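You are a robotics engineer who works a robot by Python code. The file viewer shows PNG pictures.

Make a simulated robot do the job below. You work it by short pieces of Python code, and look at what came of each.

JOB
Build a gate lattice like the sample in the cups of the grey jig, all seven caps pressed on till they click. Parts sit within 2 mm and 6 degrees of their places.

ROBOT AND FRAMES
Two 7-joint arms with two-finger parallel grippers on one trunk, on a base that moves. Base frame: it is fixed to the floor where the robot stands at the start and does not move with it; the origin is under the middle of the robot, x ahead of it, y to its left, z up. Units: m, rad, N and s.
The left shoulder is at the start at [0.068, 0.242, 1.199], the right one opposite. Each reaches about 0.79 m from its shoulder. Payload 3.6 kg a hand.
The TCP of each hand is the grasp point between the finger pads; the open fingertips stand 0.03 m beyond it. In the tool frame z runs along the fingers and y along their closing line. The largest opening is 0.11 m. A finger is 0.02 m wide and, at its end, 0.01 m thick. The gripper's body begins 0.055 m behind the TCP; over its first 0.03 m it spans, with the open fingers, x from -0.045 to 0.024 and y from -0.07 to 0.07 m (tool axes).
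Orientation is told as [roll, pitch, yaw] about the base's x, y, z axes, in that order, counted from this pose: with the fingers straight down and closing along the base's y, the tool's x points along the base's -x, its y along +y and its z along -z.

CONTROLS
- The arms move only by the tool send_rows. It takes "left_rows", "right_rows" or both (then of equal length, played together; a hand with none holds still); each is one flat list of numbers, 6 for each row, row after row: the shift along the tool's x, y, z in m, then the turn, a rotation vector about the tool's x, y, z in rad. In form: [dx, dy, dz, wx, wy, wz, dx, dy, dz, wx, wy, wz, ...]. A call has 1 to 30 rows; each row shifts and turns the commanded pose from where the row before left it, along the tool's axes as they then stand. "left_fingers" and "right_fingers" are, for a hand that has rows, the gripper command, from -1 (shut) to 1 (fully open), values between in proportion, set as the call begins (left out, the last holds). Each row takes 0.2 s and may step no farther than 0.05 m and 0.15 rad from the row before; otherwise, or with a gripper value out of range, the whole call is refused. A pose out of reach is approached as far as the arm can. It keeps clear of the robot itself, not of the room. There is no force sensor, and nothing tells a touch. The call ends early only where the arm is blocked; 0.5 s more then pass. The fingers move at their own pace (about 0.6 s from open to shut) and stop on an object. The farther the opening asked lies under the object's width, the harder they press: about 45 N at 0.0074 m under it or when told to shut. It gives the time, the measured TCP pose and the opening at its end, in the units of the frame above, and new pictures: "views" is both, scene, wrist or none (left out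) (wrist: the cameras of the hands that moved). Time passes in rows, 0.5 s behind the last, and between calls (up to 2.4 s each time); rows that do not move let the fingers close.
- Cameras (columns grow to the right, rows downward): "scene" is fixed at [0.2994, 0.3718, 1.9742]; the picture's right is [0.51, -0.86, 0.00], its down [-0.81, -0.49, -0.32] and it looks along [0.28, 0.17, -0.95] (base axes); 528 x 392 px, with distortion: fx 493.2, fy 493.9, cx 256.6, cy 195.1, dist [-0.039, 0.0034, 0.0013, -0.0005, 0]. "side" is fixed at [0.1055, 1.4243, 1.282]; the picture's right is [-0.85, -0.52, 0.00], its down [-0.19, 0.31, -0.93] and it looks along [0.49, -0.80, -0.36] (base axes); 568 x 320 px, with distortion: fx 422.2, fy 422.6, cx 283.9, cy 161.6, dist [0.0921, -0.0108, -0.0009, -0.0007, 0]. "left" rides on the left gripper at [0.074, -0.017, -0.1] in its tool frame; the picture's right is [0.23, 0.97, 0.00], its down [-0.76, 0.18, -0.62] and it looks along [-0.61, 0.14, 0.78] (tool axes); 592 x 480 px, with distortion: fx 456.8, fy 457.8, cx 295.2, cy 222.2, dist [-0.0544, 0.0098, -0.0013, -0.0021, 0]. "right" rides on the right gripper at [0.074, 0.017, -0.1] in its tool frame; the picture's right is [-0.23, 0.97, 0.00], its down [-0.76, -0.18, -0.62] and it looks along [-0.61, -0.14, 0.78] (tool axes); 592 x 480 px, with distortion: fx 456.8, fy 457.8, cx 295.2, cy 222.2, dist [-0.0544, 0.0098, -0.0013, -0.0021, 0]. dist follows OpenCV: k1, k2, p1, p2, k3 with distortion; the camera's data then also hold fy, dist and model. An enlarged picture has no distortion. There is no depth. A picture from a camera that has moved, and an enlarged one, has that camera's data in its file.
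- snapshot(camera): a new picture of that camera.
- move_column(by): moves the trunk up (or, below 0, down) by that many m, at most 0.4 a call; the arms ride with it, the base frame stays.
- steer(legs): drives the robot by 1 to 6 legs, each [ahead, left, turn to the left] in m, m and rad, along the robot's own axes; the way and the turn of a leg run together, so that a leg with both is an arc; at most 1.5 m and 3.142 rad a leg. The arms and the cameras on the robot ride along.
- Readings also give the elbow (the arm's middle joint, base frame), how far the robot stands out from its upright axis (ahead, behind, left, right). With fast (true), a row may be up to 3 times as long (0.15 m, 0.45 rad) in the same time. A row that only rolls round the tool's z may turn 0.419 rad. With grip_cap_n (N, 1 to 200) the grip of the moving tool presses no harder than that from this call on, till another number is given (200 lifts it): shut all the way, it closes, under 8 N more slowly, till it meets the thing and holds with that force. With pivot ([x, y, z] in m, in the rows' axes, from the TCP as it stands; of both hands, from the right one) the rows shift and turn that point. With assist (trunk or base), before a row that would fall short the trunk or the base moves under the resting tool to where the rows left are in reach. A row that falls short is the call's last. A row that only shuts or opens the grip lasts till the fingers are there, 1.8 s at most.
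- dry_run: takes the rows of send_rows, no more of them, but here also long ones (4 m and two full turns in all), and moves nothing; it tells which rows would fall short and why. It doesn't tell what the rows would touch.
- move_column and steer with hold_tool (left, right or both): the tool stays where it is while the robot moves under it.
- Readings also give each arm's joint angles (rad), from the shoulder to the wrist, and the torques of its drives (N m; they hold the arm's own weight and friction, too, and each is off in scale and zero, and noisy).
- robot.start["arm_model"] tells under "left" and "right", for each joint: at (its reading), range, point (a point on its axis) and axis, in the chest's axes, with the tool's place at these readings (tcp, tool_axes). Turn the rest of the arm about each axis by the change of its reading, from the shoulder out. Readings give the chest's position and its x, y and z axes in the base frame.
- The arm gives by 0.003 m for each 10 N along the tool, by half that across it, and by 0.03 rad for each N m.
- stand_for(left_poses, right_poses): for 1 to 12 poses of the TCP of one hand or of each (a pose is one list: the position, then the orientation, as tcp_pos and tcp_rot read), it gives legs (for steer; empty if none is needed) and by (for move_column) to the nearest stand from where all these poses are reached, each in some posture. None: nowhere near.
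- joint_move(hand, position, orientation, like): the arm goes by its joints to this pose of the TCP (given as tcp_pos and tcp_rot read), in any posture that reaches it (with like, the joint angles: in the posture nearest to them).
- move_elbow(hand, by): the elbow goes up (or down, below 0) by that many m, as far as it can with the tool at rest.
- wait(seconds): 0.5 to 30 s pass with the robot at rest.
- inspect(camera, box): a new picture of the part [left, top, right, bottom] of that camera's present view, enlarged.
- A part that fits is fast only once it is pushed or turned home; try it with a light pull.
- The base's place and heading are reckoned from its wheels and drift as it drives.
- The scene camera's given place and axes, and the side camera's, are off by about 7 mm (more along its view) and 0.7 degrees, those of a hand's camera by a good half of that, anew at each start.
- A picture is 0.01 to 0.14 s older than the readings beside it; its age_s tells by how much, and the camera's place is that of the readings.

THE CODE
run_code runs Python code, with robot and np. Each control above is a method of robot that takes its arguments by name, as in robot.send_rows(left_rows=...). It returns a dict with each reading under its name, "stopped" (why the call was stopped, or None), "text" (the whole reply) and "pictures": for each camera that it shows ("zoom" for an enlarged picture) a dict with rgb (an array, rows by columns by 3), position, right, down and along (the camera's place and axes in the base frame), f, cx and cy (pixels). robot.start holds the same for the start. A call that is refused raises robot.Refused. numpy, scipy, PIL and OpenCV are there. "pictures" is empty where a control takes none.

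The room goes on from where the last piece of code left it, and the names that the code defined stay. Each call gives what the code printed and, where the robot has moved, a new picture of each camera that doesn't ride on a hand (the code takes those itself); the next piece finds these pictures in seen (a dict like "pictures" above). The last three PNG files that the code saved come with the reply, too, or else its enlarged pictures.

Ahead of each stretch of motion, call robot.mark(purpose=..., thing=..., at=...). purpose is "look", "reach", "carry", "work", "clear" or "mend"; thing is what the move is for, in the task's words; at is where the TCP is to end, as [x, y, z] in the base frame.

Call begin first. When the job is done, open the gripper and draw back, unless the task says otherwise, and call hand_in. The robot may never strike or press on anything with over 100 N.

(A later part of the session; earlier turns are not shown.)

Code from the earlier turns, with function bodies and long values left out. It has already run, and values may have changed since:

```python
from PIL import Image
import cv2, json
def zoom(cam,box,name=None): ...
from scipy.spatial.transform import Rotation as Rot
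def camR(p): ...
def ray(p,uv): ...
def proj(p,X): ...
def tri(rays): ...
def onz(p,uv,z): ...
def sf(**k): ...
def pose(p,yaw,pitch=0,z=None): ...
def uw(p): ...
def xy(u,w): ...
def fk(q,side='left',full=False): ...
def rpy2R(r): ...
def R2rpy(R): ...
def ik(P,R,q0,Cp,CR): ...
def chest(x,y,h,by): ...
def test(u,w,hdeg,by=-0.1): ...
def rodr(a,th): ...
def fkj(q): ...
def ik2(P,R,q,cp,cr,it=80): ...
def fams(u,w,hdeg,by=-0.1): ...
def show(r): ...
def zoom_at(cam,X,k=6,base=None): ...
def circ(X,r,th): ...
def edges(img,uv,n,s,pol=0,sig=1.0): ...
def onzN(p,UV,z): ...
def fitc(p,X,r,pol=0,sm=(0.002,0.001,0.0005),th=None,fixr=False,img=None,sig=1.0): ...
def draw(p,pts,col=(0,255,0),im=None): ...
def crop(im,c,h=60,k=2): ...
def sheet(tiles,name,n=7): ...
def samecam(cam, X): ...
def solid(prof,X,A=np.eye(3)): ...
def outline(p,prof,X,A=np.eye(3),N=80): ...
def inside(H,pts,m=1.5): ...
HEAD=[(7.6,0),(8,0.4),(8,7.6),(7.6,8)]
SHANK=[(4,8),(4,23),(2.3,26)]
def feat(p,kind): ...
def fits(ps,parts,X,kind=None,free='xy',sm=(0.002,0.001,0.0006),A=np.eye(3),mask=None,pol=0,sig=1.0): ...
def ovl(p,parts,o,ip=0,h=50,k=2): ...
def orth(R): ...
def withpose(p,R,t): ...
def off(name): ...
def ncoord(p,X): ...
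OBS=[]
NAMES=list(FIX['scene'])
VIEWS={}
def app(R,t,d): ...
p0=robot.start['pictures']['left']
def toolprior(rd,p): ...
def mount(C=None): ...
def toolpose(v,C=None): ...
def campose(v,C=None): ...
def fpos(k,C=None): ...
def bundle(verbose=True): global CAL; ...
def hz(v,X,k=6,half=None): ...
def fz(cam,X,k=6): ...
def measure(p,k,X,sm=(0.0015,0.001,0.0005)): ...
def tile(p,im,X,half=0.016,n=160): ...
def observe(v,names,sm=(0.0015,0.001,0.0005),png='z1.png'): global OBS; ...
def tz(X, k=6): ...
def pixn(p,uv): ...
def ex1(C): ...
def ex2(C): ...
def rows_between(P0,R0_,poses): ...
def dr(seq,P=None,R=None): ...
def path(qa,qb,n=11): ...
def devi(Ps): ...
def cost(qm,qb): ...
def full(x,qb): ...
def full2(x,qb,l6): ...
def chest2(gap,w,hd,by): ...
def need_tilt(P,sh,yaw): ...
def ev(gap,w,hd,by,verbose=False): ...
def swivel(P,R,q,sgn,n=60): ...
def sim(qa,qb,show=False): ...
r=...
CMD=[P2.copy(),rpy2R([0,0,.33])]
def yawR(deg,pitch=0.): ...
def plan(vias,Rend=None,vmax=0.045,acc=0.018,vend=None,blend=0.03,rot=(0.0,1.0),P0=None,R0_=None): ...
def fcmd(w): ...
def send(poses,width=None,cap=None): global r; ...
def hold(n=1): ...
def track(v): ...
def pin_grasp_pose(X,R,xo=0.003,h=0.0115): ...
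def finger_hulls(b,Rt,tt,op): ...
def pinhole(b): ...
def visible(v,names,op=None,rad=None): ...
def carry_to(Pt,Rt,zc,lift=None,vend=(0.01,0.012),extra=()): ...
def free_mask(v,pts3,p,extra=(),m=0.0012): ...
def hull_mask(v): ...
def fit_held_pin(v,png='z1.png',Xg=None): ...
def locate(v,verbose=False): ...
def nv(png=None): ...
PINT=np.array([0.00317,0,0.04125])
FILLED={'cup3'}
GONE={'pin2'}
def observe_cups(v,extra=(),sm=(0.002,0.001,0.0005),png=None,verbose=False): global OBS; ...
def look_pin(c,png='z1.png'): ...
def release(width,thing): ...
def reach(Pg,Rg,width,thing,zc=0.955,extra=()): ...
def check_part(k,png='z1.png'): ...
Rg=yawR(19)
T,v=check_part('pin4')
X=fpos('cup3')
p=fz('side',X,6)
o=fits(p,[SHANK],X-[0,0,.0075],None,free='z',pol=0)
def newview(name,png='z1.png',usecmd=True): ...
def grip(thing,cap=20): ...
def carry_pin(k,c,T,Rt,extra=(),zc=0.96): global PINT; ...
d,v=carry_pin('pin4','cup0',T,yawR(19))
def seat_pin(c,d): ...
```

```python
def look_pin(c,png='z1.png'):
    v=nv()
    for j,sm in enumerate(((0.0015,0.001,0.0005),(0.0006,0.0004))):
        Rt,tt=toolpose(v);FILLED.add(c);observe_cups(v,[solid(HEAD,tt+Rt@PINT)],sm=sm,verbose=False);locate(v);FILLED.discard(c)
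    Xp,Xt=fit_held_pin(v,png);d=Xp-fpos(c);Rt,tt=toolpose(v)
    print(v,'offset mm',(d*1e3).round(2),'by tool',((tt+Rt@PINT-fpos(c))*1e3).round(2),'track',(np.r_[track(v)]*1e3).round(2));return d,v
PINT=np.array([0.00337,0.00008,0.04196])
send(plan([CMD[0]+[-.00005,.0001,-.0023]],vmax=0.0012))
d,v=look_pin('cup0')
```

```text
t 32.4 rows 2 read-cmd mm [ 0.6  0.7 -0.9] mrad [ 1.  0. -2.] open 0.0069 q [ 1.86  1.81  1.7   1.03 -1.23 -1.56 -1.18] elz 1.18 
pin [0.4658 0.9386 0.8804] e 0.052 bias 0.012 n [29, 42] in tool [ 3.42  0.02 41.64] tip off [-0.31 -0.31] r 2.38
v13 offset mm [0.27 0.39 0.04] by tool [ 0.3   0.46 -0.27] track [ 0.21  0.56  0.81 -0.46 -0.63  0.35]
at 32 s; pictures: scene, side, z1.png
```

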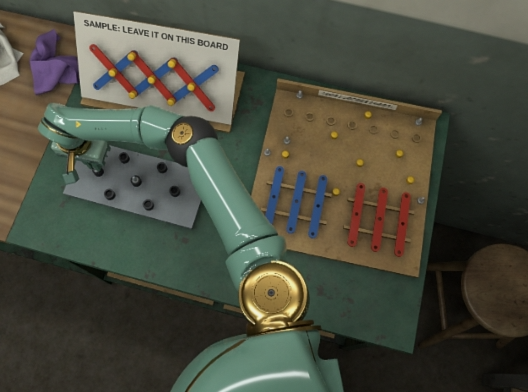

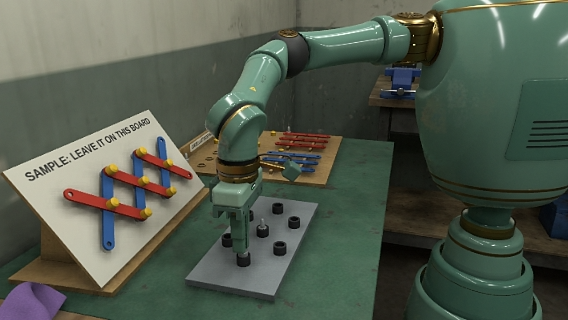

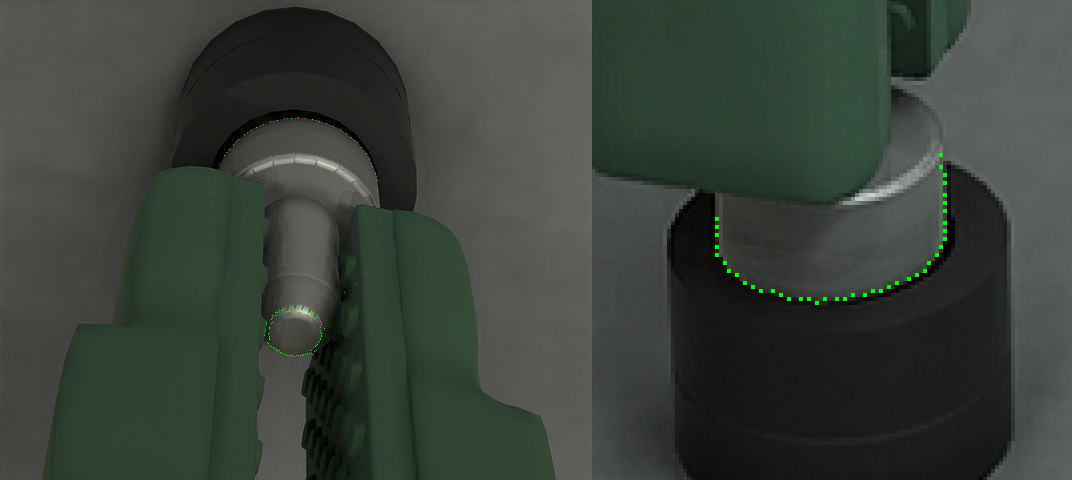

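```python
send(plan([CMD[0]+np.r_[-1.7*d[:2],-.0002]],vmax=0.0005))
d,v=look_pin('cup0')
```

```text
t 32.9 rows 2 read-cmd mm [ 2.1  0.3 -0.3] mrad [ 1.  0. -2.] open 0.0069 q [ 1.86  1.81  1.7   1.03 -1.23 -1.56 -1.18] elz 1.18 
pin [0.4652 0.9381 0.88  ] e 0.050 bias -0.014 n [29, 41] in tool [ 3.38  0.07 41.55] tip off [ 0.06 -0.2 ] r 1.98
v14 offset mm [-0.26 -0.11 -0.31] by tool [-0.25 -0.1  -0.72] track [ 0.12  0.65  0.57 -0.25 -0.37  0.11]
at 33 s; pictures: scene, side, z1.png
```

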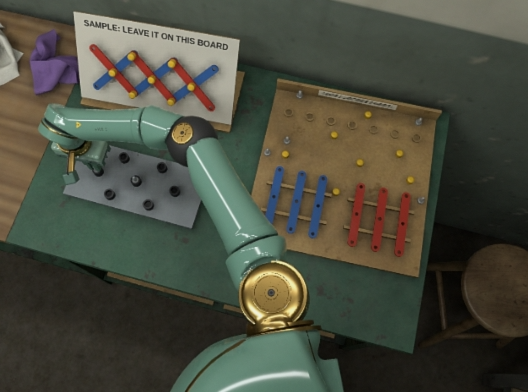

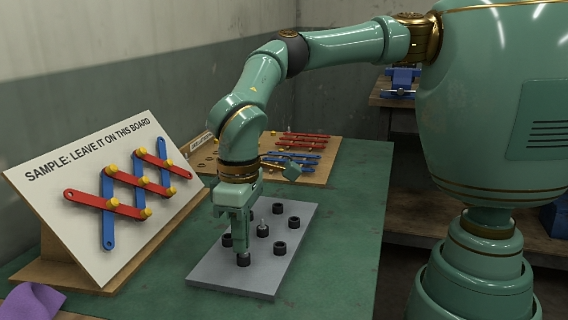

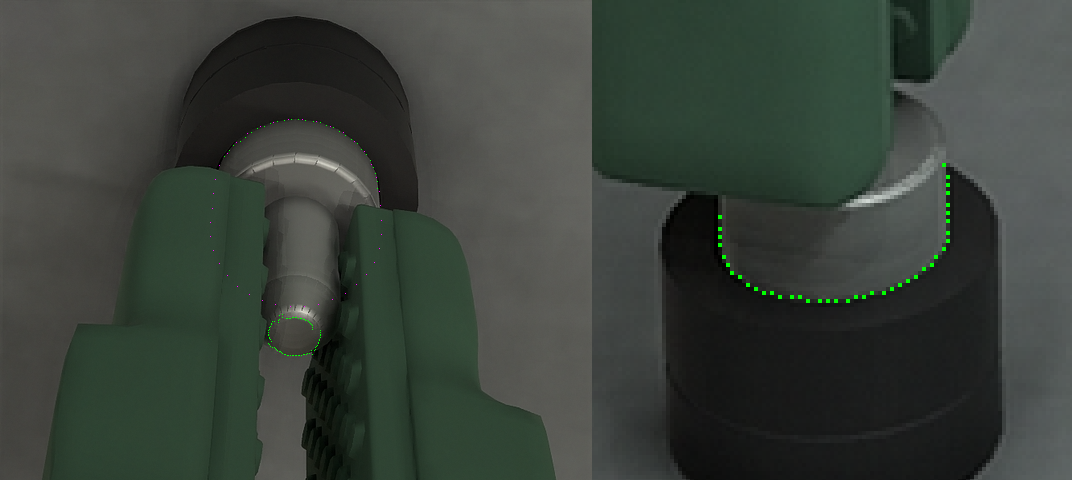

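```python
def shot(c,png='z2.png'):
    v=nv();ph=hz(v,fpos(c)+[0,0,.005],half=0.022);psd=fz('side',fpos(c),6)
    Image.fromarray(np.hstack([ph['rgb'][:480],crop(psd['rgb'],proj(psd,fpos(c))[0],60,4)])).save(png);return v
send(plan([CMD[0]+[.00025,.0001,-.0066]],vmax=0.003));v=shot('cup0');FILLED.add('cup0')
Rt,tt=toolpose(v);observe_cups(v,[solid(HEAD,tt+Rt@PINT)],verbose=True);locate(v);Rt,tt=toolpose(v);print((tt+Rt@PINT-fpos('cup0'))*1e3,track(v))
```

```text
t 33.9 rows 3 read-cmd mm [-1.1  0.8 -0.1] mrad [ 1.  0. -2.] open 0.0069 q [ 1.87  1.81  1.7   1.03 -1.24 -1.54 -1.19] elz 1.18 
cup1 [-0.96 -0.02] vis 1.00 e 0.045; cup3 [-0.84  0.27] vis 0.32 e 0.026
[ 0.1193 -0.3886 -7.0253] (array([0.0002, 0.0002, 0.0009]), array([ 0.0005, -0.0007,  0.0003]))
at 34 s; pictures: scene, side, z2.png
```

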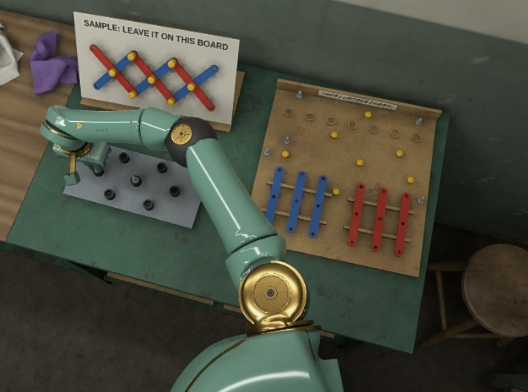

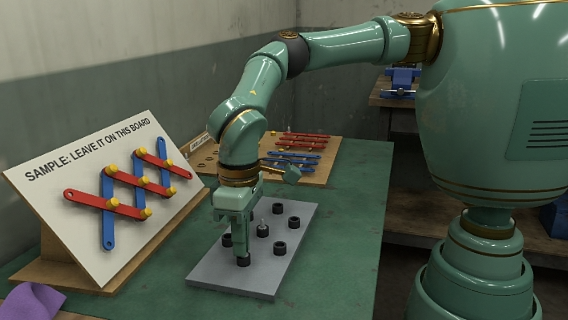

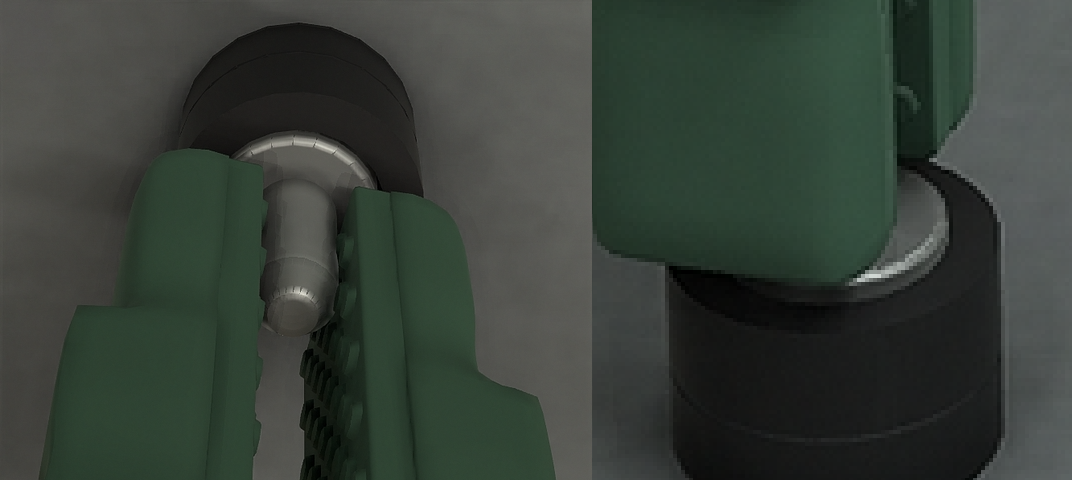

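```python
def carry_pin(k,c,T,Rt,extra=(),zc=0.96):
    global PINT
    PINT=np.array([T[0],0.00005,T[2]]);GONE.add(k)
    Pt=fpos(c)+[0,0,0.003]-Rt@PINT
    robot.mark(purpose='carry',thing='pin to its cup in the jig',at=(Pt-[0,0,.0107]).tolist())
    send(carry_to(Pt,Rt,zc,extra=extra,vend=(0.006,0.004)))
    d,v=look_pin(c);Rt,tt=toolpose(v);PINT=Rt.T@(fpos(c)+d-tt);return d,v
release(0.020,'pin in its cup')
Rg=yawR(19);reach(pin_grasp_pose(fpos('pin3'),Rg),Rg,None,'third pin')
T,v=check_part('pin3','z3.png');assert abs(T[1])<.002 and abs(T[0]-.003)<.002
grip('third pin');assert 0.005<r['left_opening']<0.009
d,v=carry_pin('pin3','cup1',T,yawR(19))
```

```text
t 34.5 rows 1 read-cmd mm [-0.9  0.8 -0.5] mrad [ 1.  0. -2.] open 0.0197 q [ 1.87  1.81  1.7   1.03 -1.24 -1.54 -1.19] elz 1.18 
t 37.9 rows 14 read-cmd mm [ 0.9  0.1 -0.1] mrad [ 1.  0. -2.] open 0.0197 q [ 1.74  0.59  1.92  1.83 -1.09 -1.44 -0.83] elz 1.19 
cap0 [-1.29  0.61  0.  ] e 0.060 b 0.01 
pin1 [-1.35  0.4   0.  ] e 0.072 b -0.05 
pin3 [-0.97  0.43  0.  ] e 0.056 b -0.03 
v16 pin3 in tool [ 3.6   0.96 42.44] track [ 0.86 -0.69  0.95 -0.52 -0.51  0.99]
t 39.0 rows 1 read-cmd mm [ 0.9  0.1 -0.4] mrad [ 0.  2. -2.] open 0.0063 q [ 1.74  0.59  1.92  1.83 -1.09 -1.44 -0.83] elz 1.19 
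t 42.1 rows 13 read-cmd mm [-1.7  0.3 -1. ] mrad [ 0.  2. -2.] open 0.0063 q [ 1.86  1.61  1.7   1.19 -1.21 -1.56 -1.14] elz 1.19 
pin [0.5258 0.9051 0.884 ] e 0.021 bias 0.002 n [31, 34] in tool [ 3.76 -0.02 42.15] tip off [-0.28 -0.16] r 2.42
v17 offset mm [-1.26  0.16  3.68] by tool [-1.14  0.28  3.39] track [-1.11  0.28  0.38 -0.1   0.73  0.58]
at 42 s; pictures: scene, side, z3.png, z1.png
```

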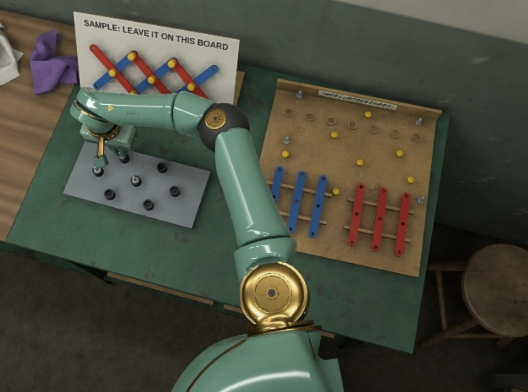

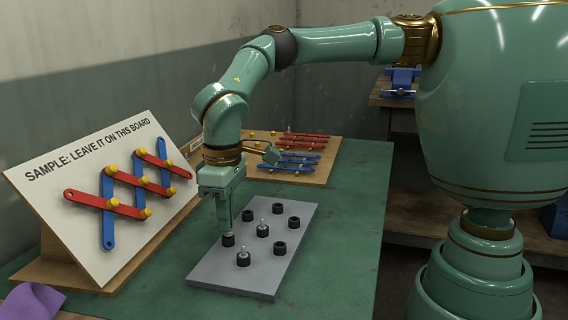

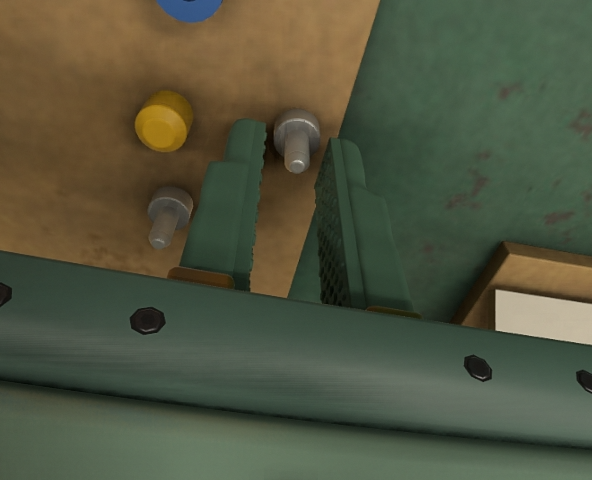

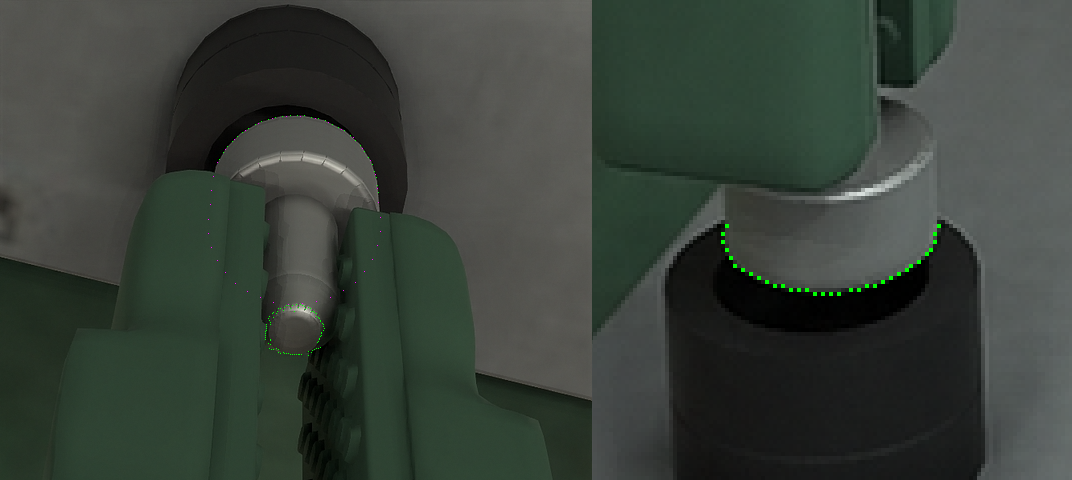

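```python
def seat_pin(c,d):
    a=CMD[0]+np.r_[-0.92*d[:2],-(d[2]-.0012)];b=a+[0,0,-.0028]
    send([(a,CMD[1].copy()),((a+b)/2,CMD[1].copy()),(b,CMD[1].copy())])
    for it in range(3):
        d,v=look_pin(c);Rt,tt=toolpose(v);e=tt+Rt@PINT-fpos(c)
        if e[2]<-0.0005 and np.linalg.norm(d[:2])<0.0004 or np.linalg.norm(d[:2])<0.00015: break
        assert it<2
        send(plan([CMD[0]+np.r_[-1.5*d[:2],-.0001]],vmax=0.0005))
    send(plan([CMD[0]+np.r_[-0.8*d[:2],-(0.0077+e[2])]],vmax=0.003));v=shot(c);FILLED.add(c)
    Rt,tt=toolpose(v);observe_cups(v,[solid(HEAD,tt+Rt@PINT)]);locate(v);Rt,tt=toolpose(v);e=tt+Rt@PINT-fpos(c);print('seated',(e*1e3).round(2));return e
e=seat_pin('cup1',d)
```

```text
t 43.0 rows 3 read-cmd mm [-0.3  1.6 -0.4] mrad [ 0.  2. -2.] open 0.0063 q [ 1.87  1.61  1.7   1.18 -1.23 -1.54 -1.14] elz 1.19 
pin [0.5274 0.9049 0.8799] e 0.064 bias 0.006 n [31, 42] in tool [ 3.93 -0.03 41.59] tip off [-0.33 -0.28] r 2.38
v18 offset mm [ 0.34 -0.06 -0.43] by tool [ 0.49  0.01 -0.99] track [-0.5   0.3   0.99 -0.61  1.    0.22]
t 43.8 rows 3 read-cmd mm [ 0.   1.5 -0.7] mrad [ 2.  3. -2.] open 0.0063 q [ 1.89  1.62  1.71  1.18 -1.25 -1.51 -1.15] elz 1.18 
seated [ 0.51  0.07 -7.94]
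at 44 s; pictures: scene, side, z1.png, z2.png
```

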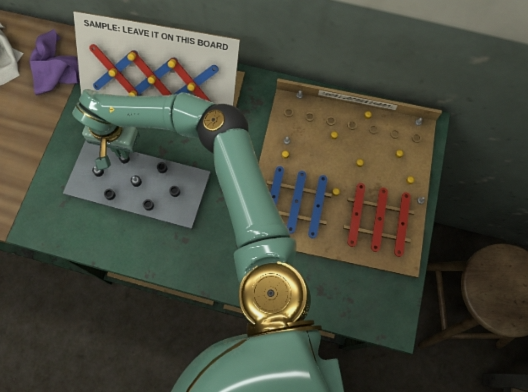

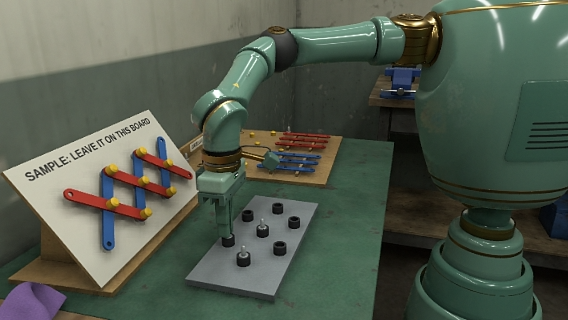

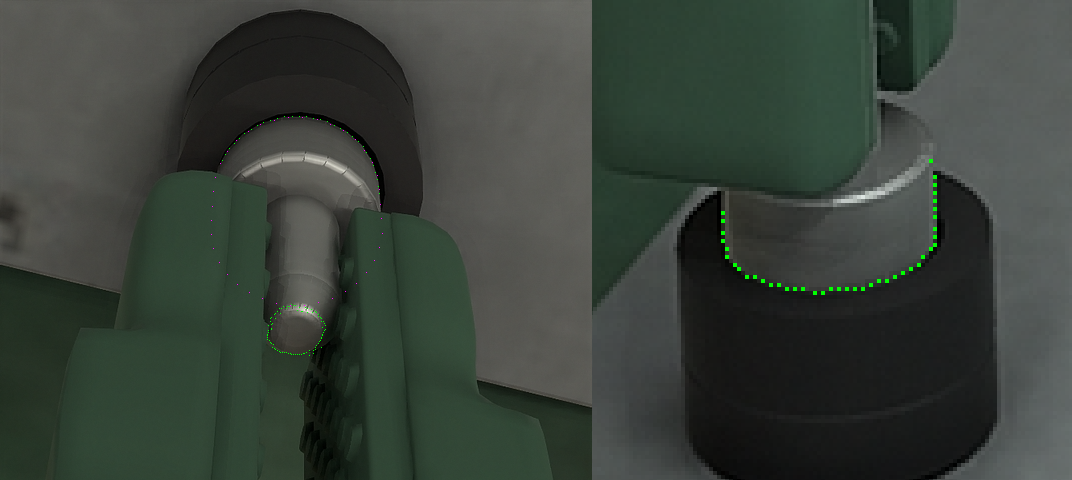

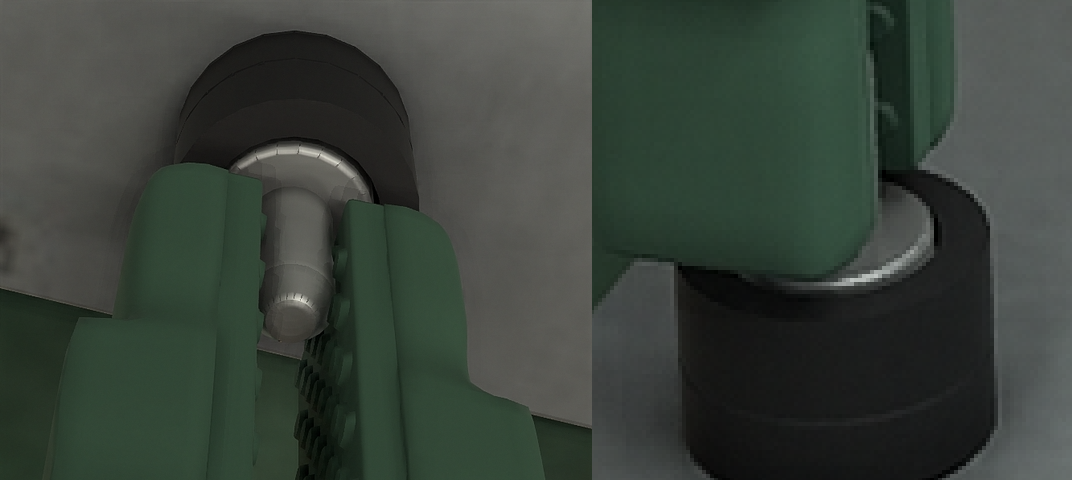

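```python
def seat_pin(c,d,v):
    tr=track(v)[0];a=CMD[0]+np.r_[-(d[:2]-0.45*tr[:2]),-(d[2]-.0012)];b=a+[0,0,-.0028]
    send([(a,CMD[1].copy()),((a+b)/2,CMD[1].copy()),(b,CMD[1].copy())])
    for it in range(3):
        d,v=look_pin(c);Rt,tt=toolpose(v);e=tt+Rt@PINT-fpos(c)
        if e[2]<-0.0006 and np.linalg.norm(d[:2])<0.0004 or np.linalg.norm(d[:2])<0.00015: break
        assert it<2
        send(plan([CMD[0]+np.r_[-1.5*d[:2],-.0001]],vmax=0.0005))
    send(plan([CMD[0]+np.r_[-0.8*d[:2],-(0.0076+e[2])]],vmax=0.003));v=shot(c);FILLED.add(c)
    Rt,tt=toolpose(v);observe_cups(v,[solid(HEAD,tt+Rt@PINT)]);locate(v);Rt,tt=toolpose(v);e=tt+Rt@PINT-fpos(c);print('seated',(e*1e3).round(2));return e
release(0.020,'pin in its cup')
Rg=yawR(19);reach(pin_grasp_pose(fpos('pin1'),Rg)+[-.0004,.0004,-.0004],Rg,None,'fourth pin')
T,v=check_part('pin1','z3.png');assert abs(T[1])<.002 and abs(T[0]-.003)<.002
grip('fourth pin');assert 0.005<r['left_opening']<0.009
d,v=carry_pin('pin1','cup2',T,yawR(19))
e=seat_pin('cup2',d,v)
```

```text
t 44.3 rows 1 read-cmd mm [1.6 1.  1.5] mrad [ 2.  3. -2.] open 0.0204 q [ 1.89  1.62  1.71  1.18 -1.25 -1.51 -1.15] elz 1.18 
t 47.7 rows 14 read-cmd mm [0.9 0.9 0.7] mrad [2. 4. 0.] open 0.0204 q [ 1.74  0.56  1.92  1.67 -1.16 -1.43 -0.62] elz 1.20 
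pin1 [-0.16 -0.65  0.  ] e 0.066 b -0.02 
v20 pin1 in tool [ 3.29 -1.39 41.63] track [0.26 0.96 0.53 0.54 1.42 0.26]
t 48.8 rows 1 read-cmd mm [0.5 0.6 0.8] mrad [3. 4. 0.] open 0.0068 q [ 1.74  0.56  1.92  1.67 -1.16 -1.43 -0.62] elz 1.20 
t 52.5 rows 16 read-cmd mm [ 0.7 -0.6 -1.2] mrad [0. 0. 0.] open 0.0068 q [ 1.86  1.66  1.67  1.46 -1.12 -1.58 -1.47] elz 1.19 
pin [0.4316 0.8761 0.883 ] e 0.025 bias 0.004 n [31, 35] in tool [ 3.48  0.05 42.06] tip off [-0.26 -0.29] r 2.42
v21 offset mm [-0.67 -0.51  2.66] by tool [-0.49 -0.45  3.09] track [-0.47 -0.44  0.08 -0.12  0.59  0.08]
t 53.3 rows 3 read-cmd mm [-0.3 -0.4 -1.7] mrad [1. 3. 0.] open 0.0068 q [ 1.87  1.66  1.67  1.46 -1.13 -1.56 -1.47] elz 1.18 
pin [0.4324 0.8766 0.8799] e 0.070 bias 0.018 n [29, 41] in tool [ 3.67  0.01 41.35] tip off [-0.42 -0.41] r 2.37
v22 offset mm [ 0.2  -0.1  -0.49] by tool [ 0.37  0.01 -1.2 ] track [ 0.12 -0.26  0.48  0.32  0.69  0.16]
t 54.2 rows 3 read-cmd mm [ 0.6  0.4 -0.2] mrad [1. 3. 0.] open 0.0068 q [ 1.88  1.66  1.68  1.45 -1.14 -1.54 -1.48] elz 1.19 
seated [ 0.32 -0.18 -7.35]
at 54 s; pictures: scene, side, z3.png, z1.png, z2.png
```

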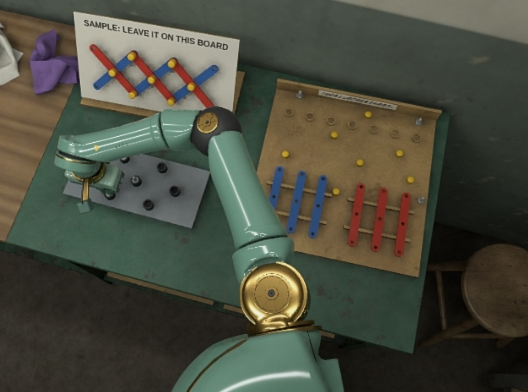

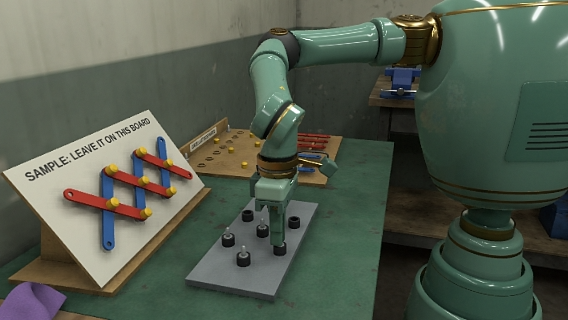

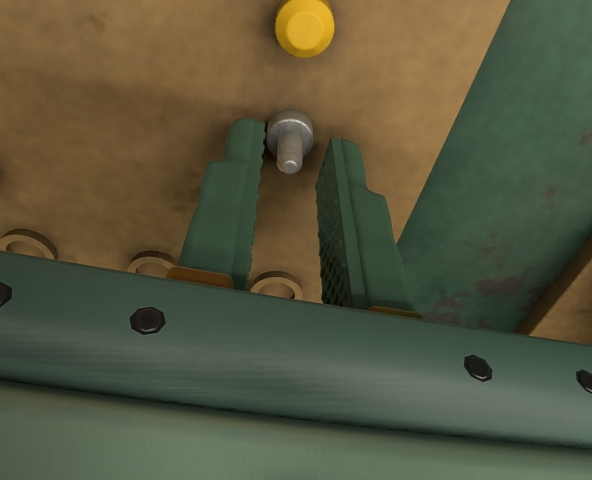

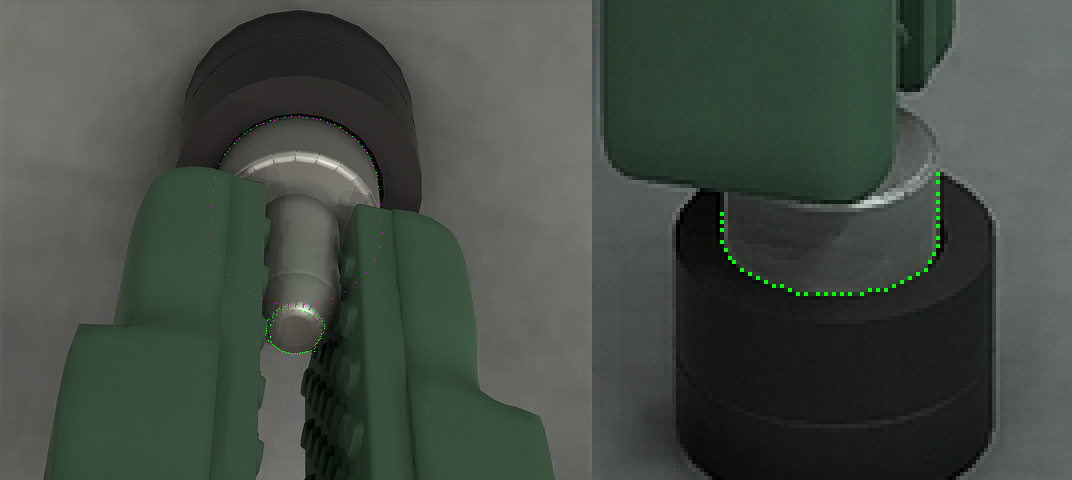

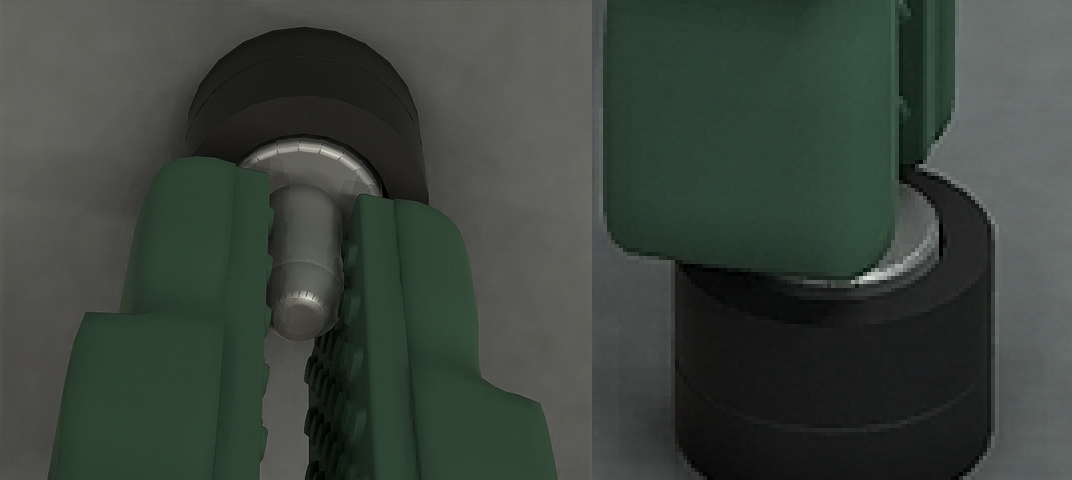

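```python
tl=[];ZW={}
for k in('pin0','pin5'):
    X=fpos(k);p=fz('scene',X+[0,0,.01],6);im=p['rgb'].copy();ZW[k]=p
    ut=np.array([np.cos(np.radians(19.4)),np.sin(np.radians(19.4)),0]);wt=np.array([-ut[1],ut[0],0])
    for dd,col in((.010,(255,0,0)),(.015,(0,255,0)),(.020,(0,0,255)),(.025,(255,255,0))):
        im=draw(p,proj(p,X+ut*dd+np.outer(np.linspace(-.05,.05,40),wt)),col,im)
    tl.append(crop(im,proj(p,X+[0,0,.02])[0],100,3))
Image.fromarray(np.hstack(tl)).save('z1.png')
print(np.degrees(np.arctan2(*(fpos('bar0_0')-fpos('bar0_2'))[1::-1])))
```

```text
19.57465117628001
at 54 s; pictures: z1.png
```

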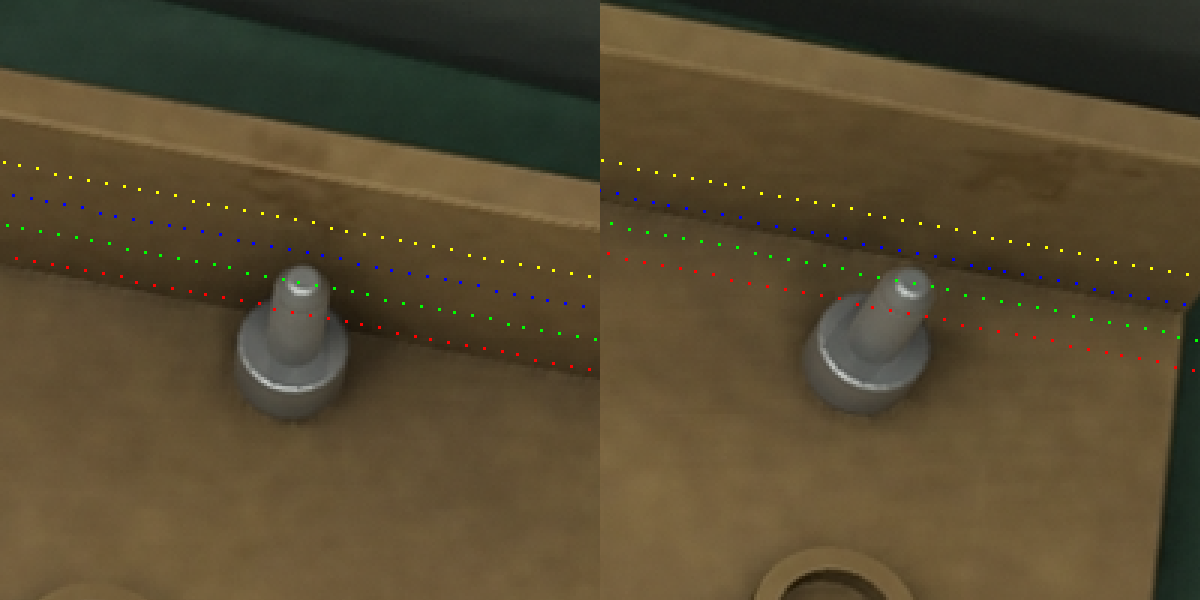

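```python
release(0.020,'pin in its cup')
Rg=yawR(19.5,-0.16);Pg=pin_grasp_pose(fpos('pin0'),Rg,xo=-0.003,h=0.012)+[0,0,-.0003]
robot.mark(purpose='reach',thing='fifth pin, at the back wall',at=Pg.tolist())
a=CMD[0].copy();a[2]=.955
send(plan([a,[.75,.63,.96],np.r_[(Pg-ut*.018)[:2],.95],Pg-ut*.003+[0,0,.008],Pg],Rg,vend=(0.015,0.008),rot=(0.08,0.8),blend=0.025))
T,v=check_part('pin0','z3.png')
p=fz('side',fpos('pin0')+[0,0,.02],6);Image.fromarray(p['rgb']).save('z2.png')
```

```text
t 54.8 rows 1 read-cmd mm [ 0.4  0.  -0.6] mrad [1. 3. 0.] open 0.0199 q [ 1.88  1.66  1.68  1.45 -1.14 -1.54 -1.48] elz 1.19 
t 58.8 rows 18 read-cmd mm [ 1.1  0.6 -2. ] mrad [-2.  2. -0.] open 0.0199 q [ 1.66  0.75  1.94  1.14 -1.2  -1.33 -0.35] elz 1.18 
pin0 [0.49 0.26 0.  ] e 0.063 b -0.02 
v24 pin0 in tool [-1.46 -0.08 41.14] track [-0.21  0.06 -0.46 -0.95  0.01 -0.04]
at 59 s; pictures: scene, side, z3.png, z2.png
```

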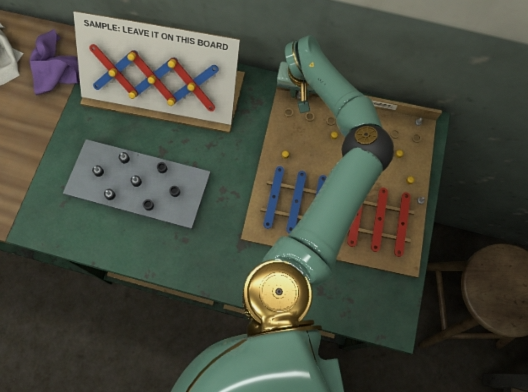

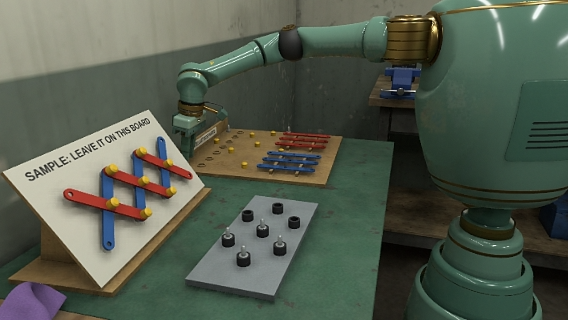

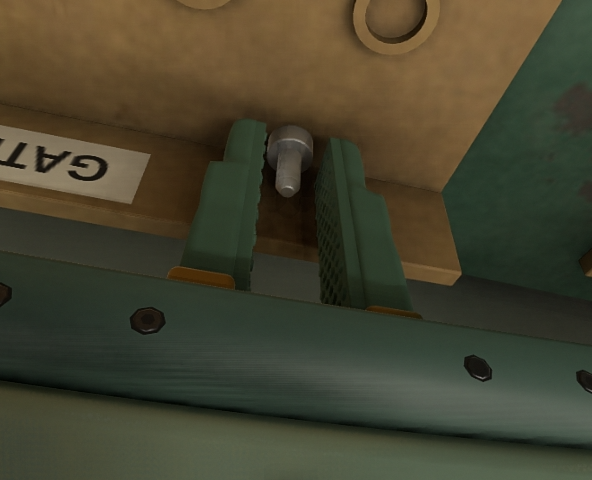

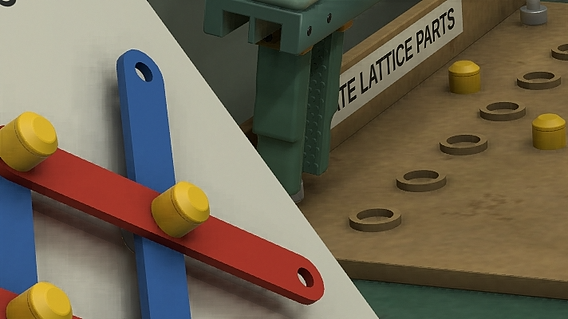

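```python
def carry_pin(k,c,T,Rt,extra=(),zc=0.96,back=0.):
    global PINT
    PINT=np.array([T[0],0.00005,T[2]]);GONE.add(k)
    Pt=fpos(c)+[0,0,0.003]-Rt@PINT
    robot.mark(purpose='carry',thing='pin to its cup in the jig',at=(Pt-[0,0,.0107]).tolist())
    a=CMD[0]-ut*back;a[2]=zc;b=Pt.copy();b[2]=zc
    send(plan([a]+list(extra)+[b,Pt],Rt,vend=(0.006,0.004),rot=(0.08,0.92)))
    d,v=look_pin(c);Rt,tt=toolpose(v);PINT=Rt.T@(fpos(c)+d-tt);return d,v
grip('fifth pin');assert 0.005<r['left_opening']<0.009
d,v=carry_pin('pin0','cup5',T,yawR(19.5,-.16),extra=[[.75,.63,.96]],back=.015)
```

```text
t 59.8 rows 1 read-cmd mm [ 1.9 -0.4 -1.7] mrad [-1.  2. -0.] open 0.0065 q [ 1.66  0.75  1.94  1.13 -1.2  -1.33 -0.35] elz 1.18 
t 63.3 rows 16 read-cmd mm [-0.2  0.9 -1.2] mrad [-2.  2. -0.] open 0.0065 q [ 1.86  1.44  1.72  1.98 -0.84 -1.66 -1.76] elz 1.20 
pin [0.4599 0.7814 0.8836] e 0.035 bias 0.004 n [8, 31] in tool [-1.19  0.1  41.04] tip off [-0.1 -0.1] r 2.17
v25 offset mm [-0.7  -0.31  3.23] by tool [-0.41 -0.27  3.18] track [-0.41 -0.19  0.18 -1.75  0.18 -0.15]
at 63 s; pictures: scene, side, z1.png
```

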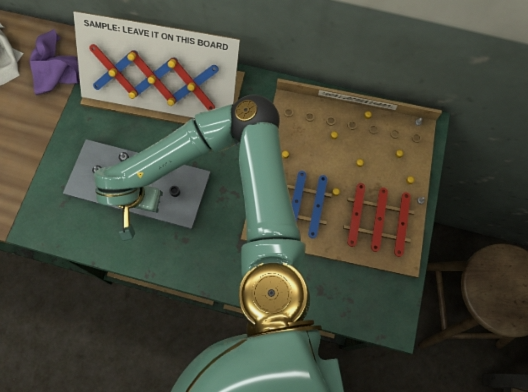

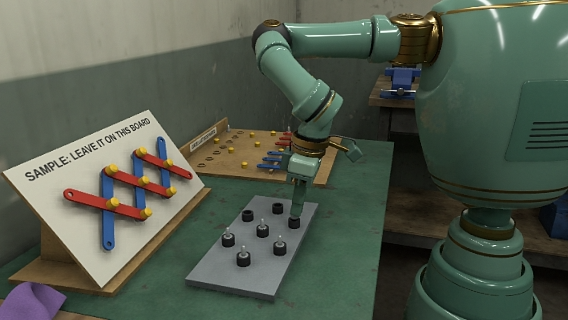

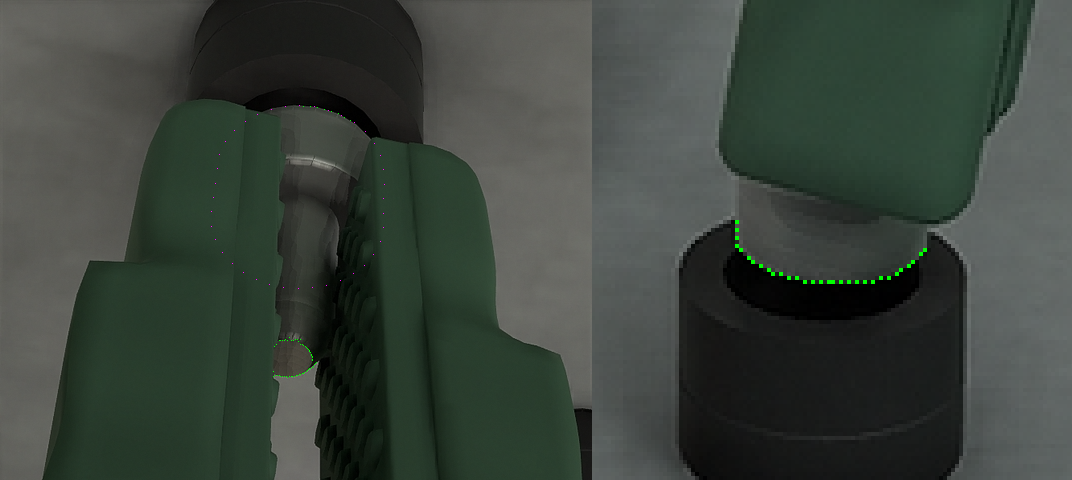

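```python
e=seat_pin('cup5',d,v)
```

```text
t 64.1 rows 3 read-cmd mm [ 0.6 -0.5  0.3] mrad [-1.  2. -0.] open 0.0065 q [ 1.87  1.44  1.73  1.97 -0.84 -1.64 -1.77] elz 1.20 
pin [0.4606 0.7811 0.8802] e 0.076 bias 0.022 n [8, 34] in tool [-1.3  -0.22 40.95] tip off [-0.37  0.08] r 2.17
v26 offset mm [ 0.06 -0.6  -0.15] by tool [-0.14 -0.32 -0.25] track [-0.34 -0.5   1.53  0.    0.64  0.08]
t 64.8 rows 2 read-cmd mm [ 0.7 -1.2 -1.6] mrad [-1.  2. -0.] open 0.0065 q [ 1.87  1.44  1.73  1.97 -0.84 -1.63 -1.77] elz 1.19 
pin [0.4607 0.7819 0.88  ] e 0.074 bias 0.035 n [7, 30] in tool [-1.54 -0.2  39.76] tip off [-0.61  0.01] r 1.42
v27 offset mm [ 0.1   0.14 -0.38] by tool [-0.14  0.38 -1.7 ] track [-0.26 -0.66  0.18 -0.85  0.35  0.03]
t 65.9 rows 3 read-cmd mm [ 0.8 -0.7 -1.2] mrad [-1.  2. -0.] open 0.0065 q [ 1.88  1.45  1.74  1.96 -0.85 -1.61 -1.79] elz 1.20 
seated [ 0.23  0.35 -7.47]
at 66 s; pictures: scene, side, z1.png, z2.png
```

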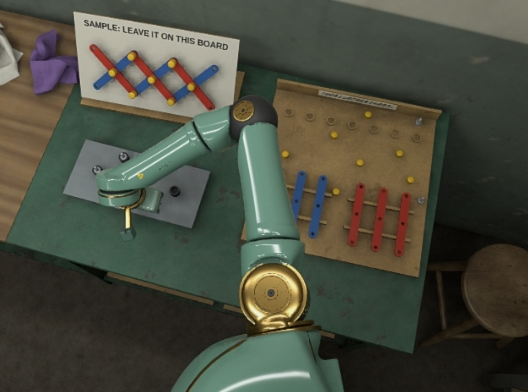

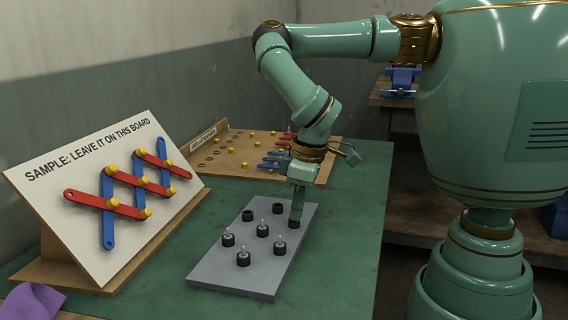

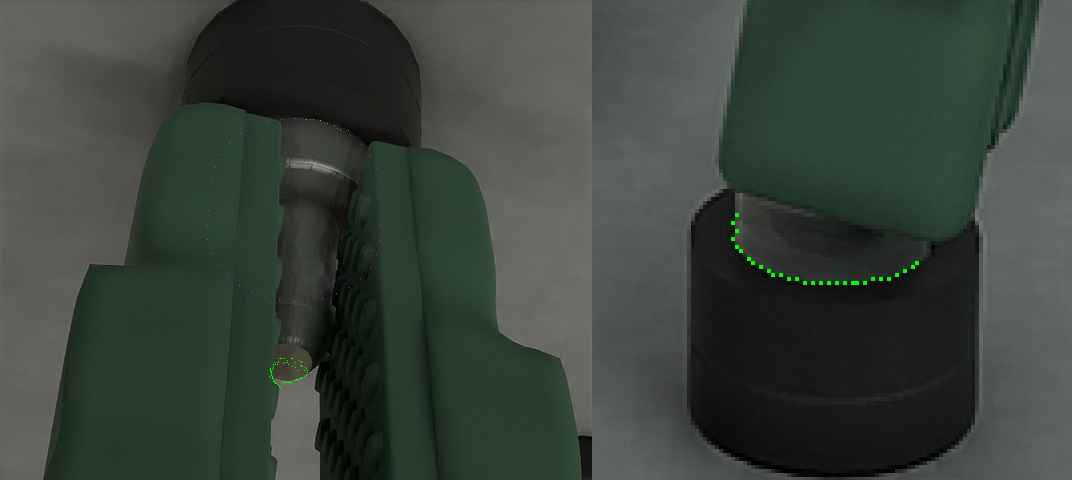

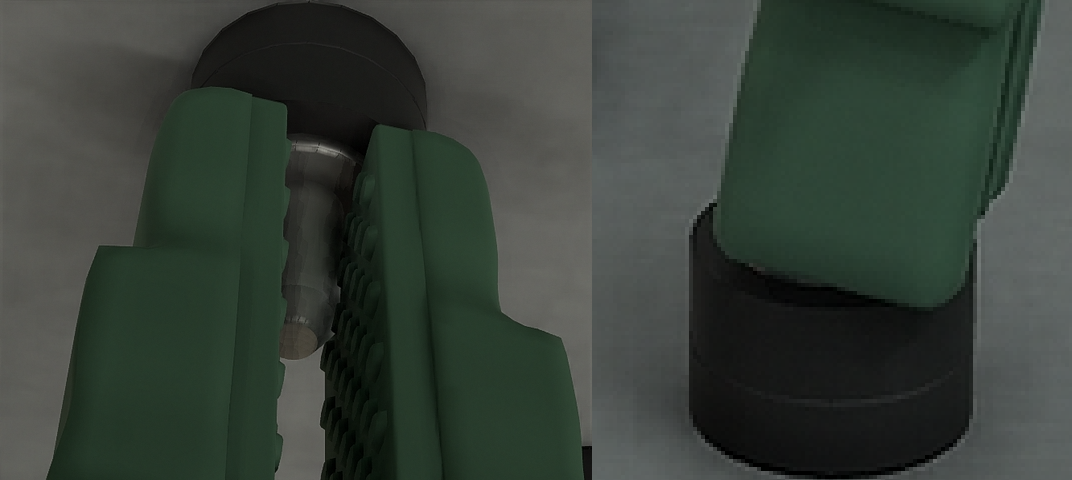

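```python
release(0.020,'pin in its cup')
Rg=yawR(19.5,-0.28);Pg=pin_grasp_pose(fpos('pin5'),Rg,xo=0.004,h=0.0135)
robot.mark(purpose='reach',thing='sixth pin, far right',at=Pg.tolist())
a=CMD[0].copy();a[2]=.955
ps=plan([a,np.r_[(Pg-ut*.02)[:2],.955],Pg-ut*.002+[0,0,.008],Pg],Rg,vend=(0.012,0.009),rot=(0.08,0.8),blend=0.025)
print(robot.dry_run(left_rows=rows_between(*CMD,ps))['text'])
send(ps)
T,v=check_part('pin5','z3.png')
p=fz('side',fpos('pin5')+[0,0,.02],6);Image.fromarray(p['rgb']).save('z2.png')
```

```text
t 66.4 rows 1 read-cmd mm [ 1.1 -0.8 -1.6] mrad [-1.  2. -0.] open 0.0205 q [ 1.88  1.44  1.75  1.96 -0.85 -1.61 -1.79] elz 1.20 
every row is in reach
t 71.2 rows 21 read-cmd mm [ 0.3 -0.3 -2.1] mrad [2. 2. 0.] open 0.0205 q [ 1.61  0.33  1.91  0.8  -1.43 -1.19  0.42] elz 1.16 
pin5 [-0.01  0.4   0.  ] e 0.045 b -0.02 
ring5 [0.11 0.36 0.  ] e 0.017 b 0.03 
v29 pin5 in tool [ 7.52  0.64 42.66] track [ 0.09 -0.65 -0.36  0.88  0.58  0.96]
at 71 s; pictures: scene, side, z3.png, z2.png
```

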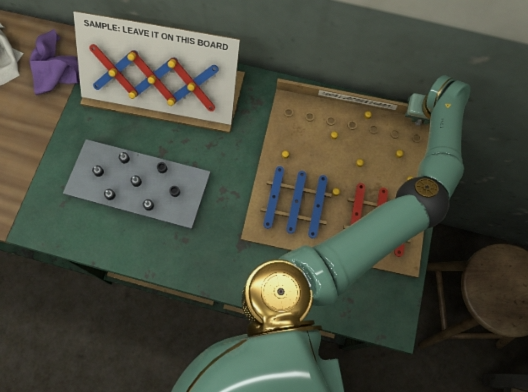

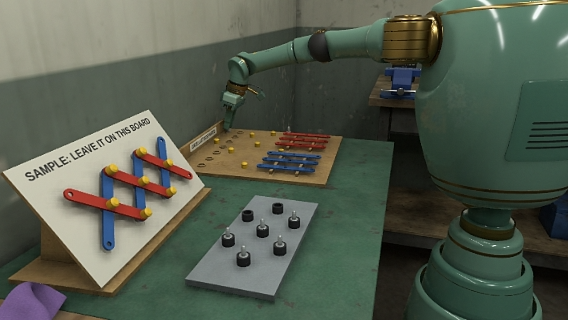

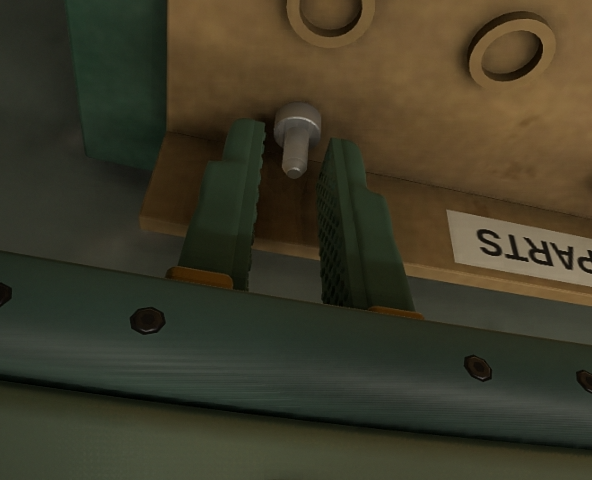

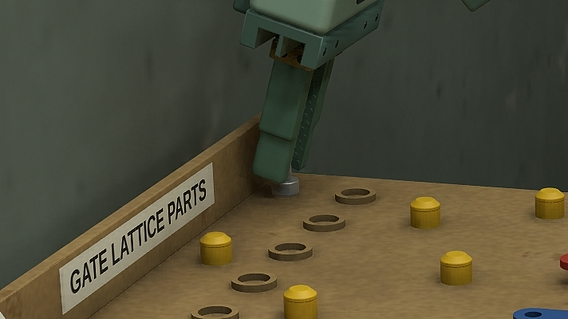

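```python
grip('sixth pin');assert 0.005<r['left_opening']<0.009
d,v=carry_pin('pin5','cup4',T,yawR(19.5,-.28),back=.015)
e=seat_pin('cup4',d,v)
```

```text
t 72.1 rows 1 read-cmd mm [ 1.   1.3 -1.4] mrad [5. 3. 4.] open 0.0069 q [ 1.61  0.33  1.91  0.8  -1.42 -1.19  0.42] elz 1.16 
t 76.5 rows 20 read-cmd mm [ 0.2  0.4 -0.8] mrad [-0.  1.  1.] open 0.0069 q [ 2.    1.33  1.63  1.82 -0.82 -1.59 -1.56] elz 1.21 
pin [0.5544 0.8096 0.8833] e 0.027 bias 0.003 n [40, 34] in tool [ 7.89 -0.   42.31] tip off [-0.15 -0.1 ] r 2.21
v30 offset mm [-1.02 -0.52  2.97] by tool [-0.61 -0.32  2.73] track [-0.61 -0.3  -0.27 -0.46 -0.    0.02]
t 77.4 rows 3 read-cmd mm [ 1.4  0.7 -0.3] mrad [1. 2. 1.] open 0.0069 q [ 2.    1.33  1.64  1.82 -0.82 -1.57 -1.57] elz 1.20 
pin [0.5557 0.8101 0.88  ] e 0.114 bias 0.025 n [39, 42] in tool [ 7.81 -0.02 41.68] tip off [-0.65 -0.39] r 2.19
v31 offset mm [ 0.29  0.03 -0.37] by tool [ 0.37  0.08 -1.  ] track [ 0.07 -0.12  0.33  0.4   0.65  0.13]
t 78.3 rows 3 read-cmd mm [ 1.4  0.2 -1. ] mrad [1. 2. 1.] open 0.0069 q [ 2.01  1.34  1.66  1.81 -0.82 -1.55 -1.58] elz 1.21 
seated [ 0.42  0.22 -7.39]
at 78 s; pictures: scene, side, z1.png, z2.png
```

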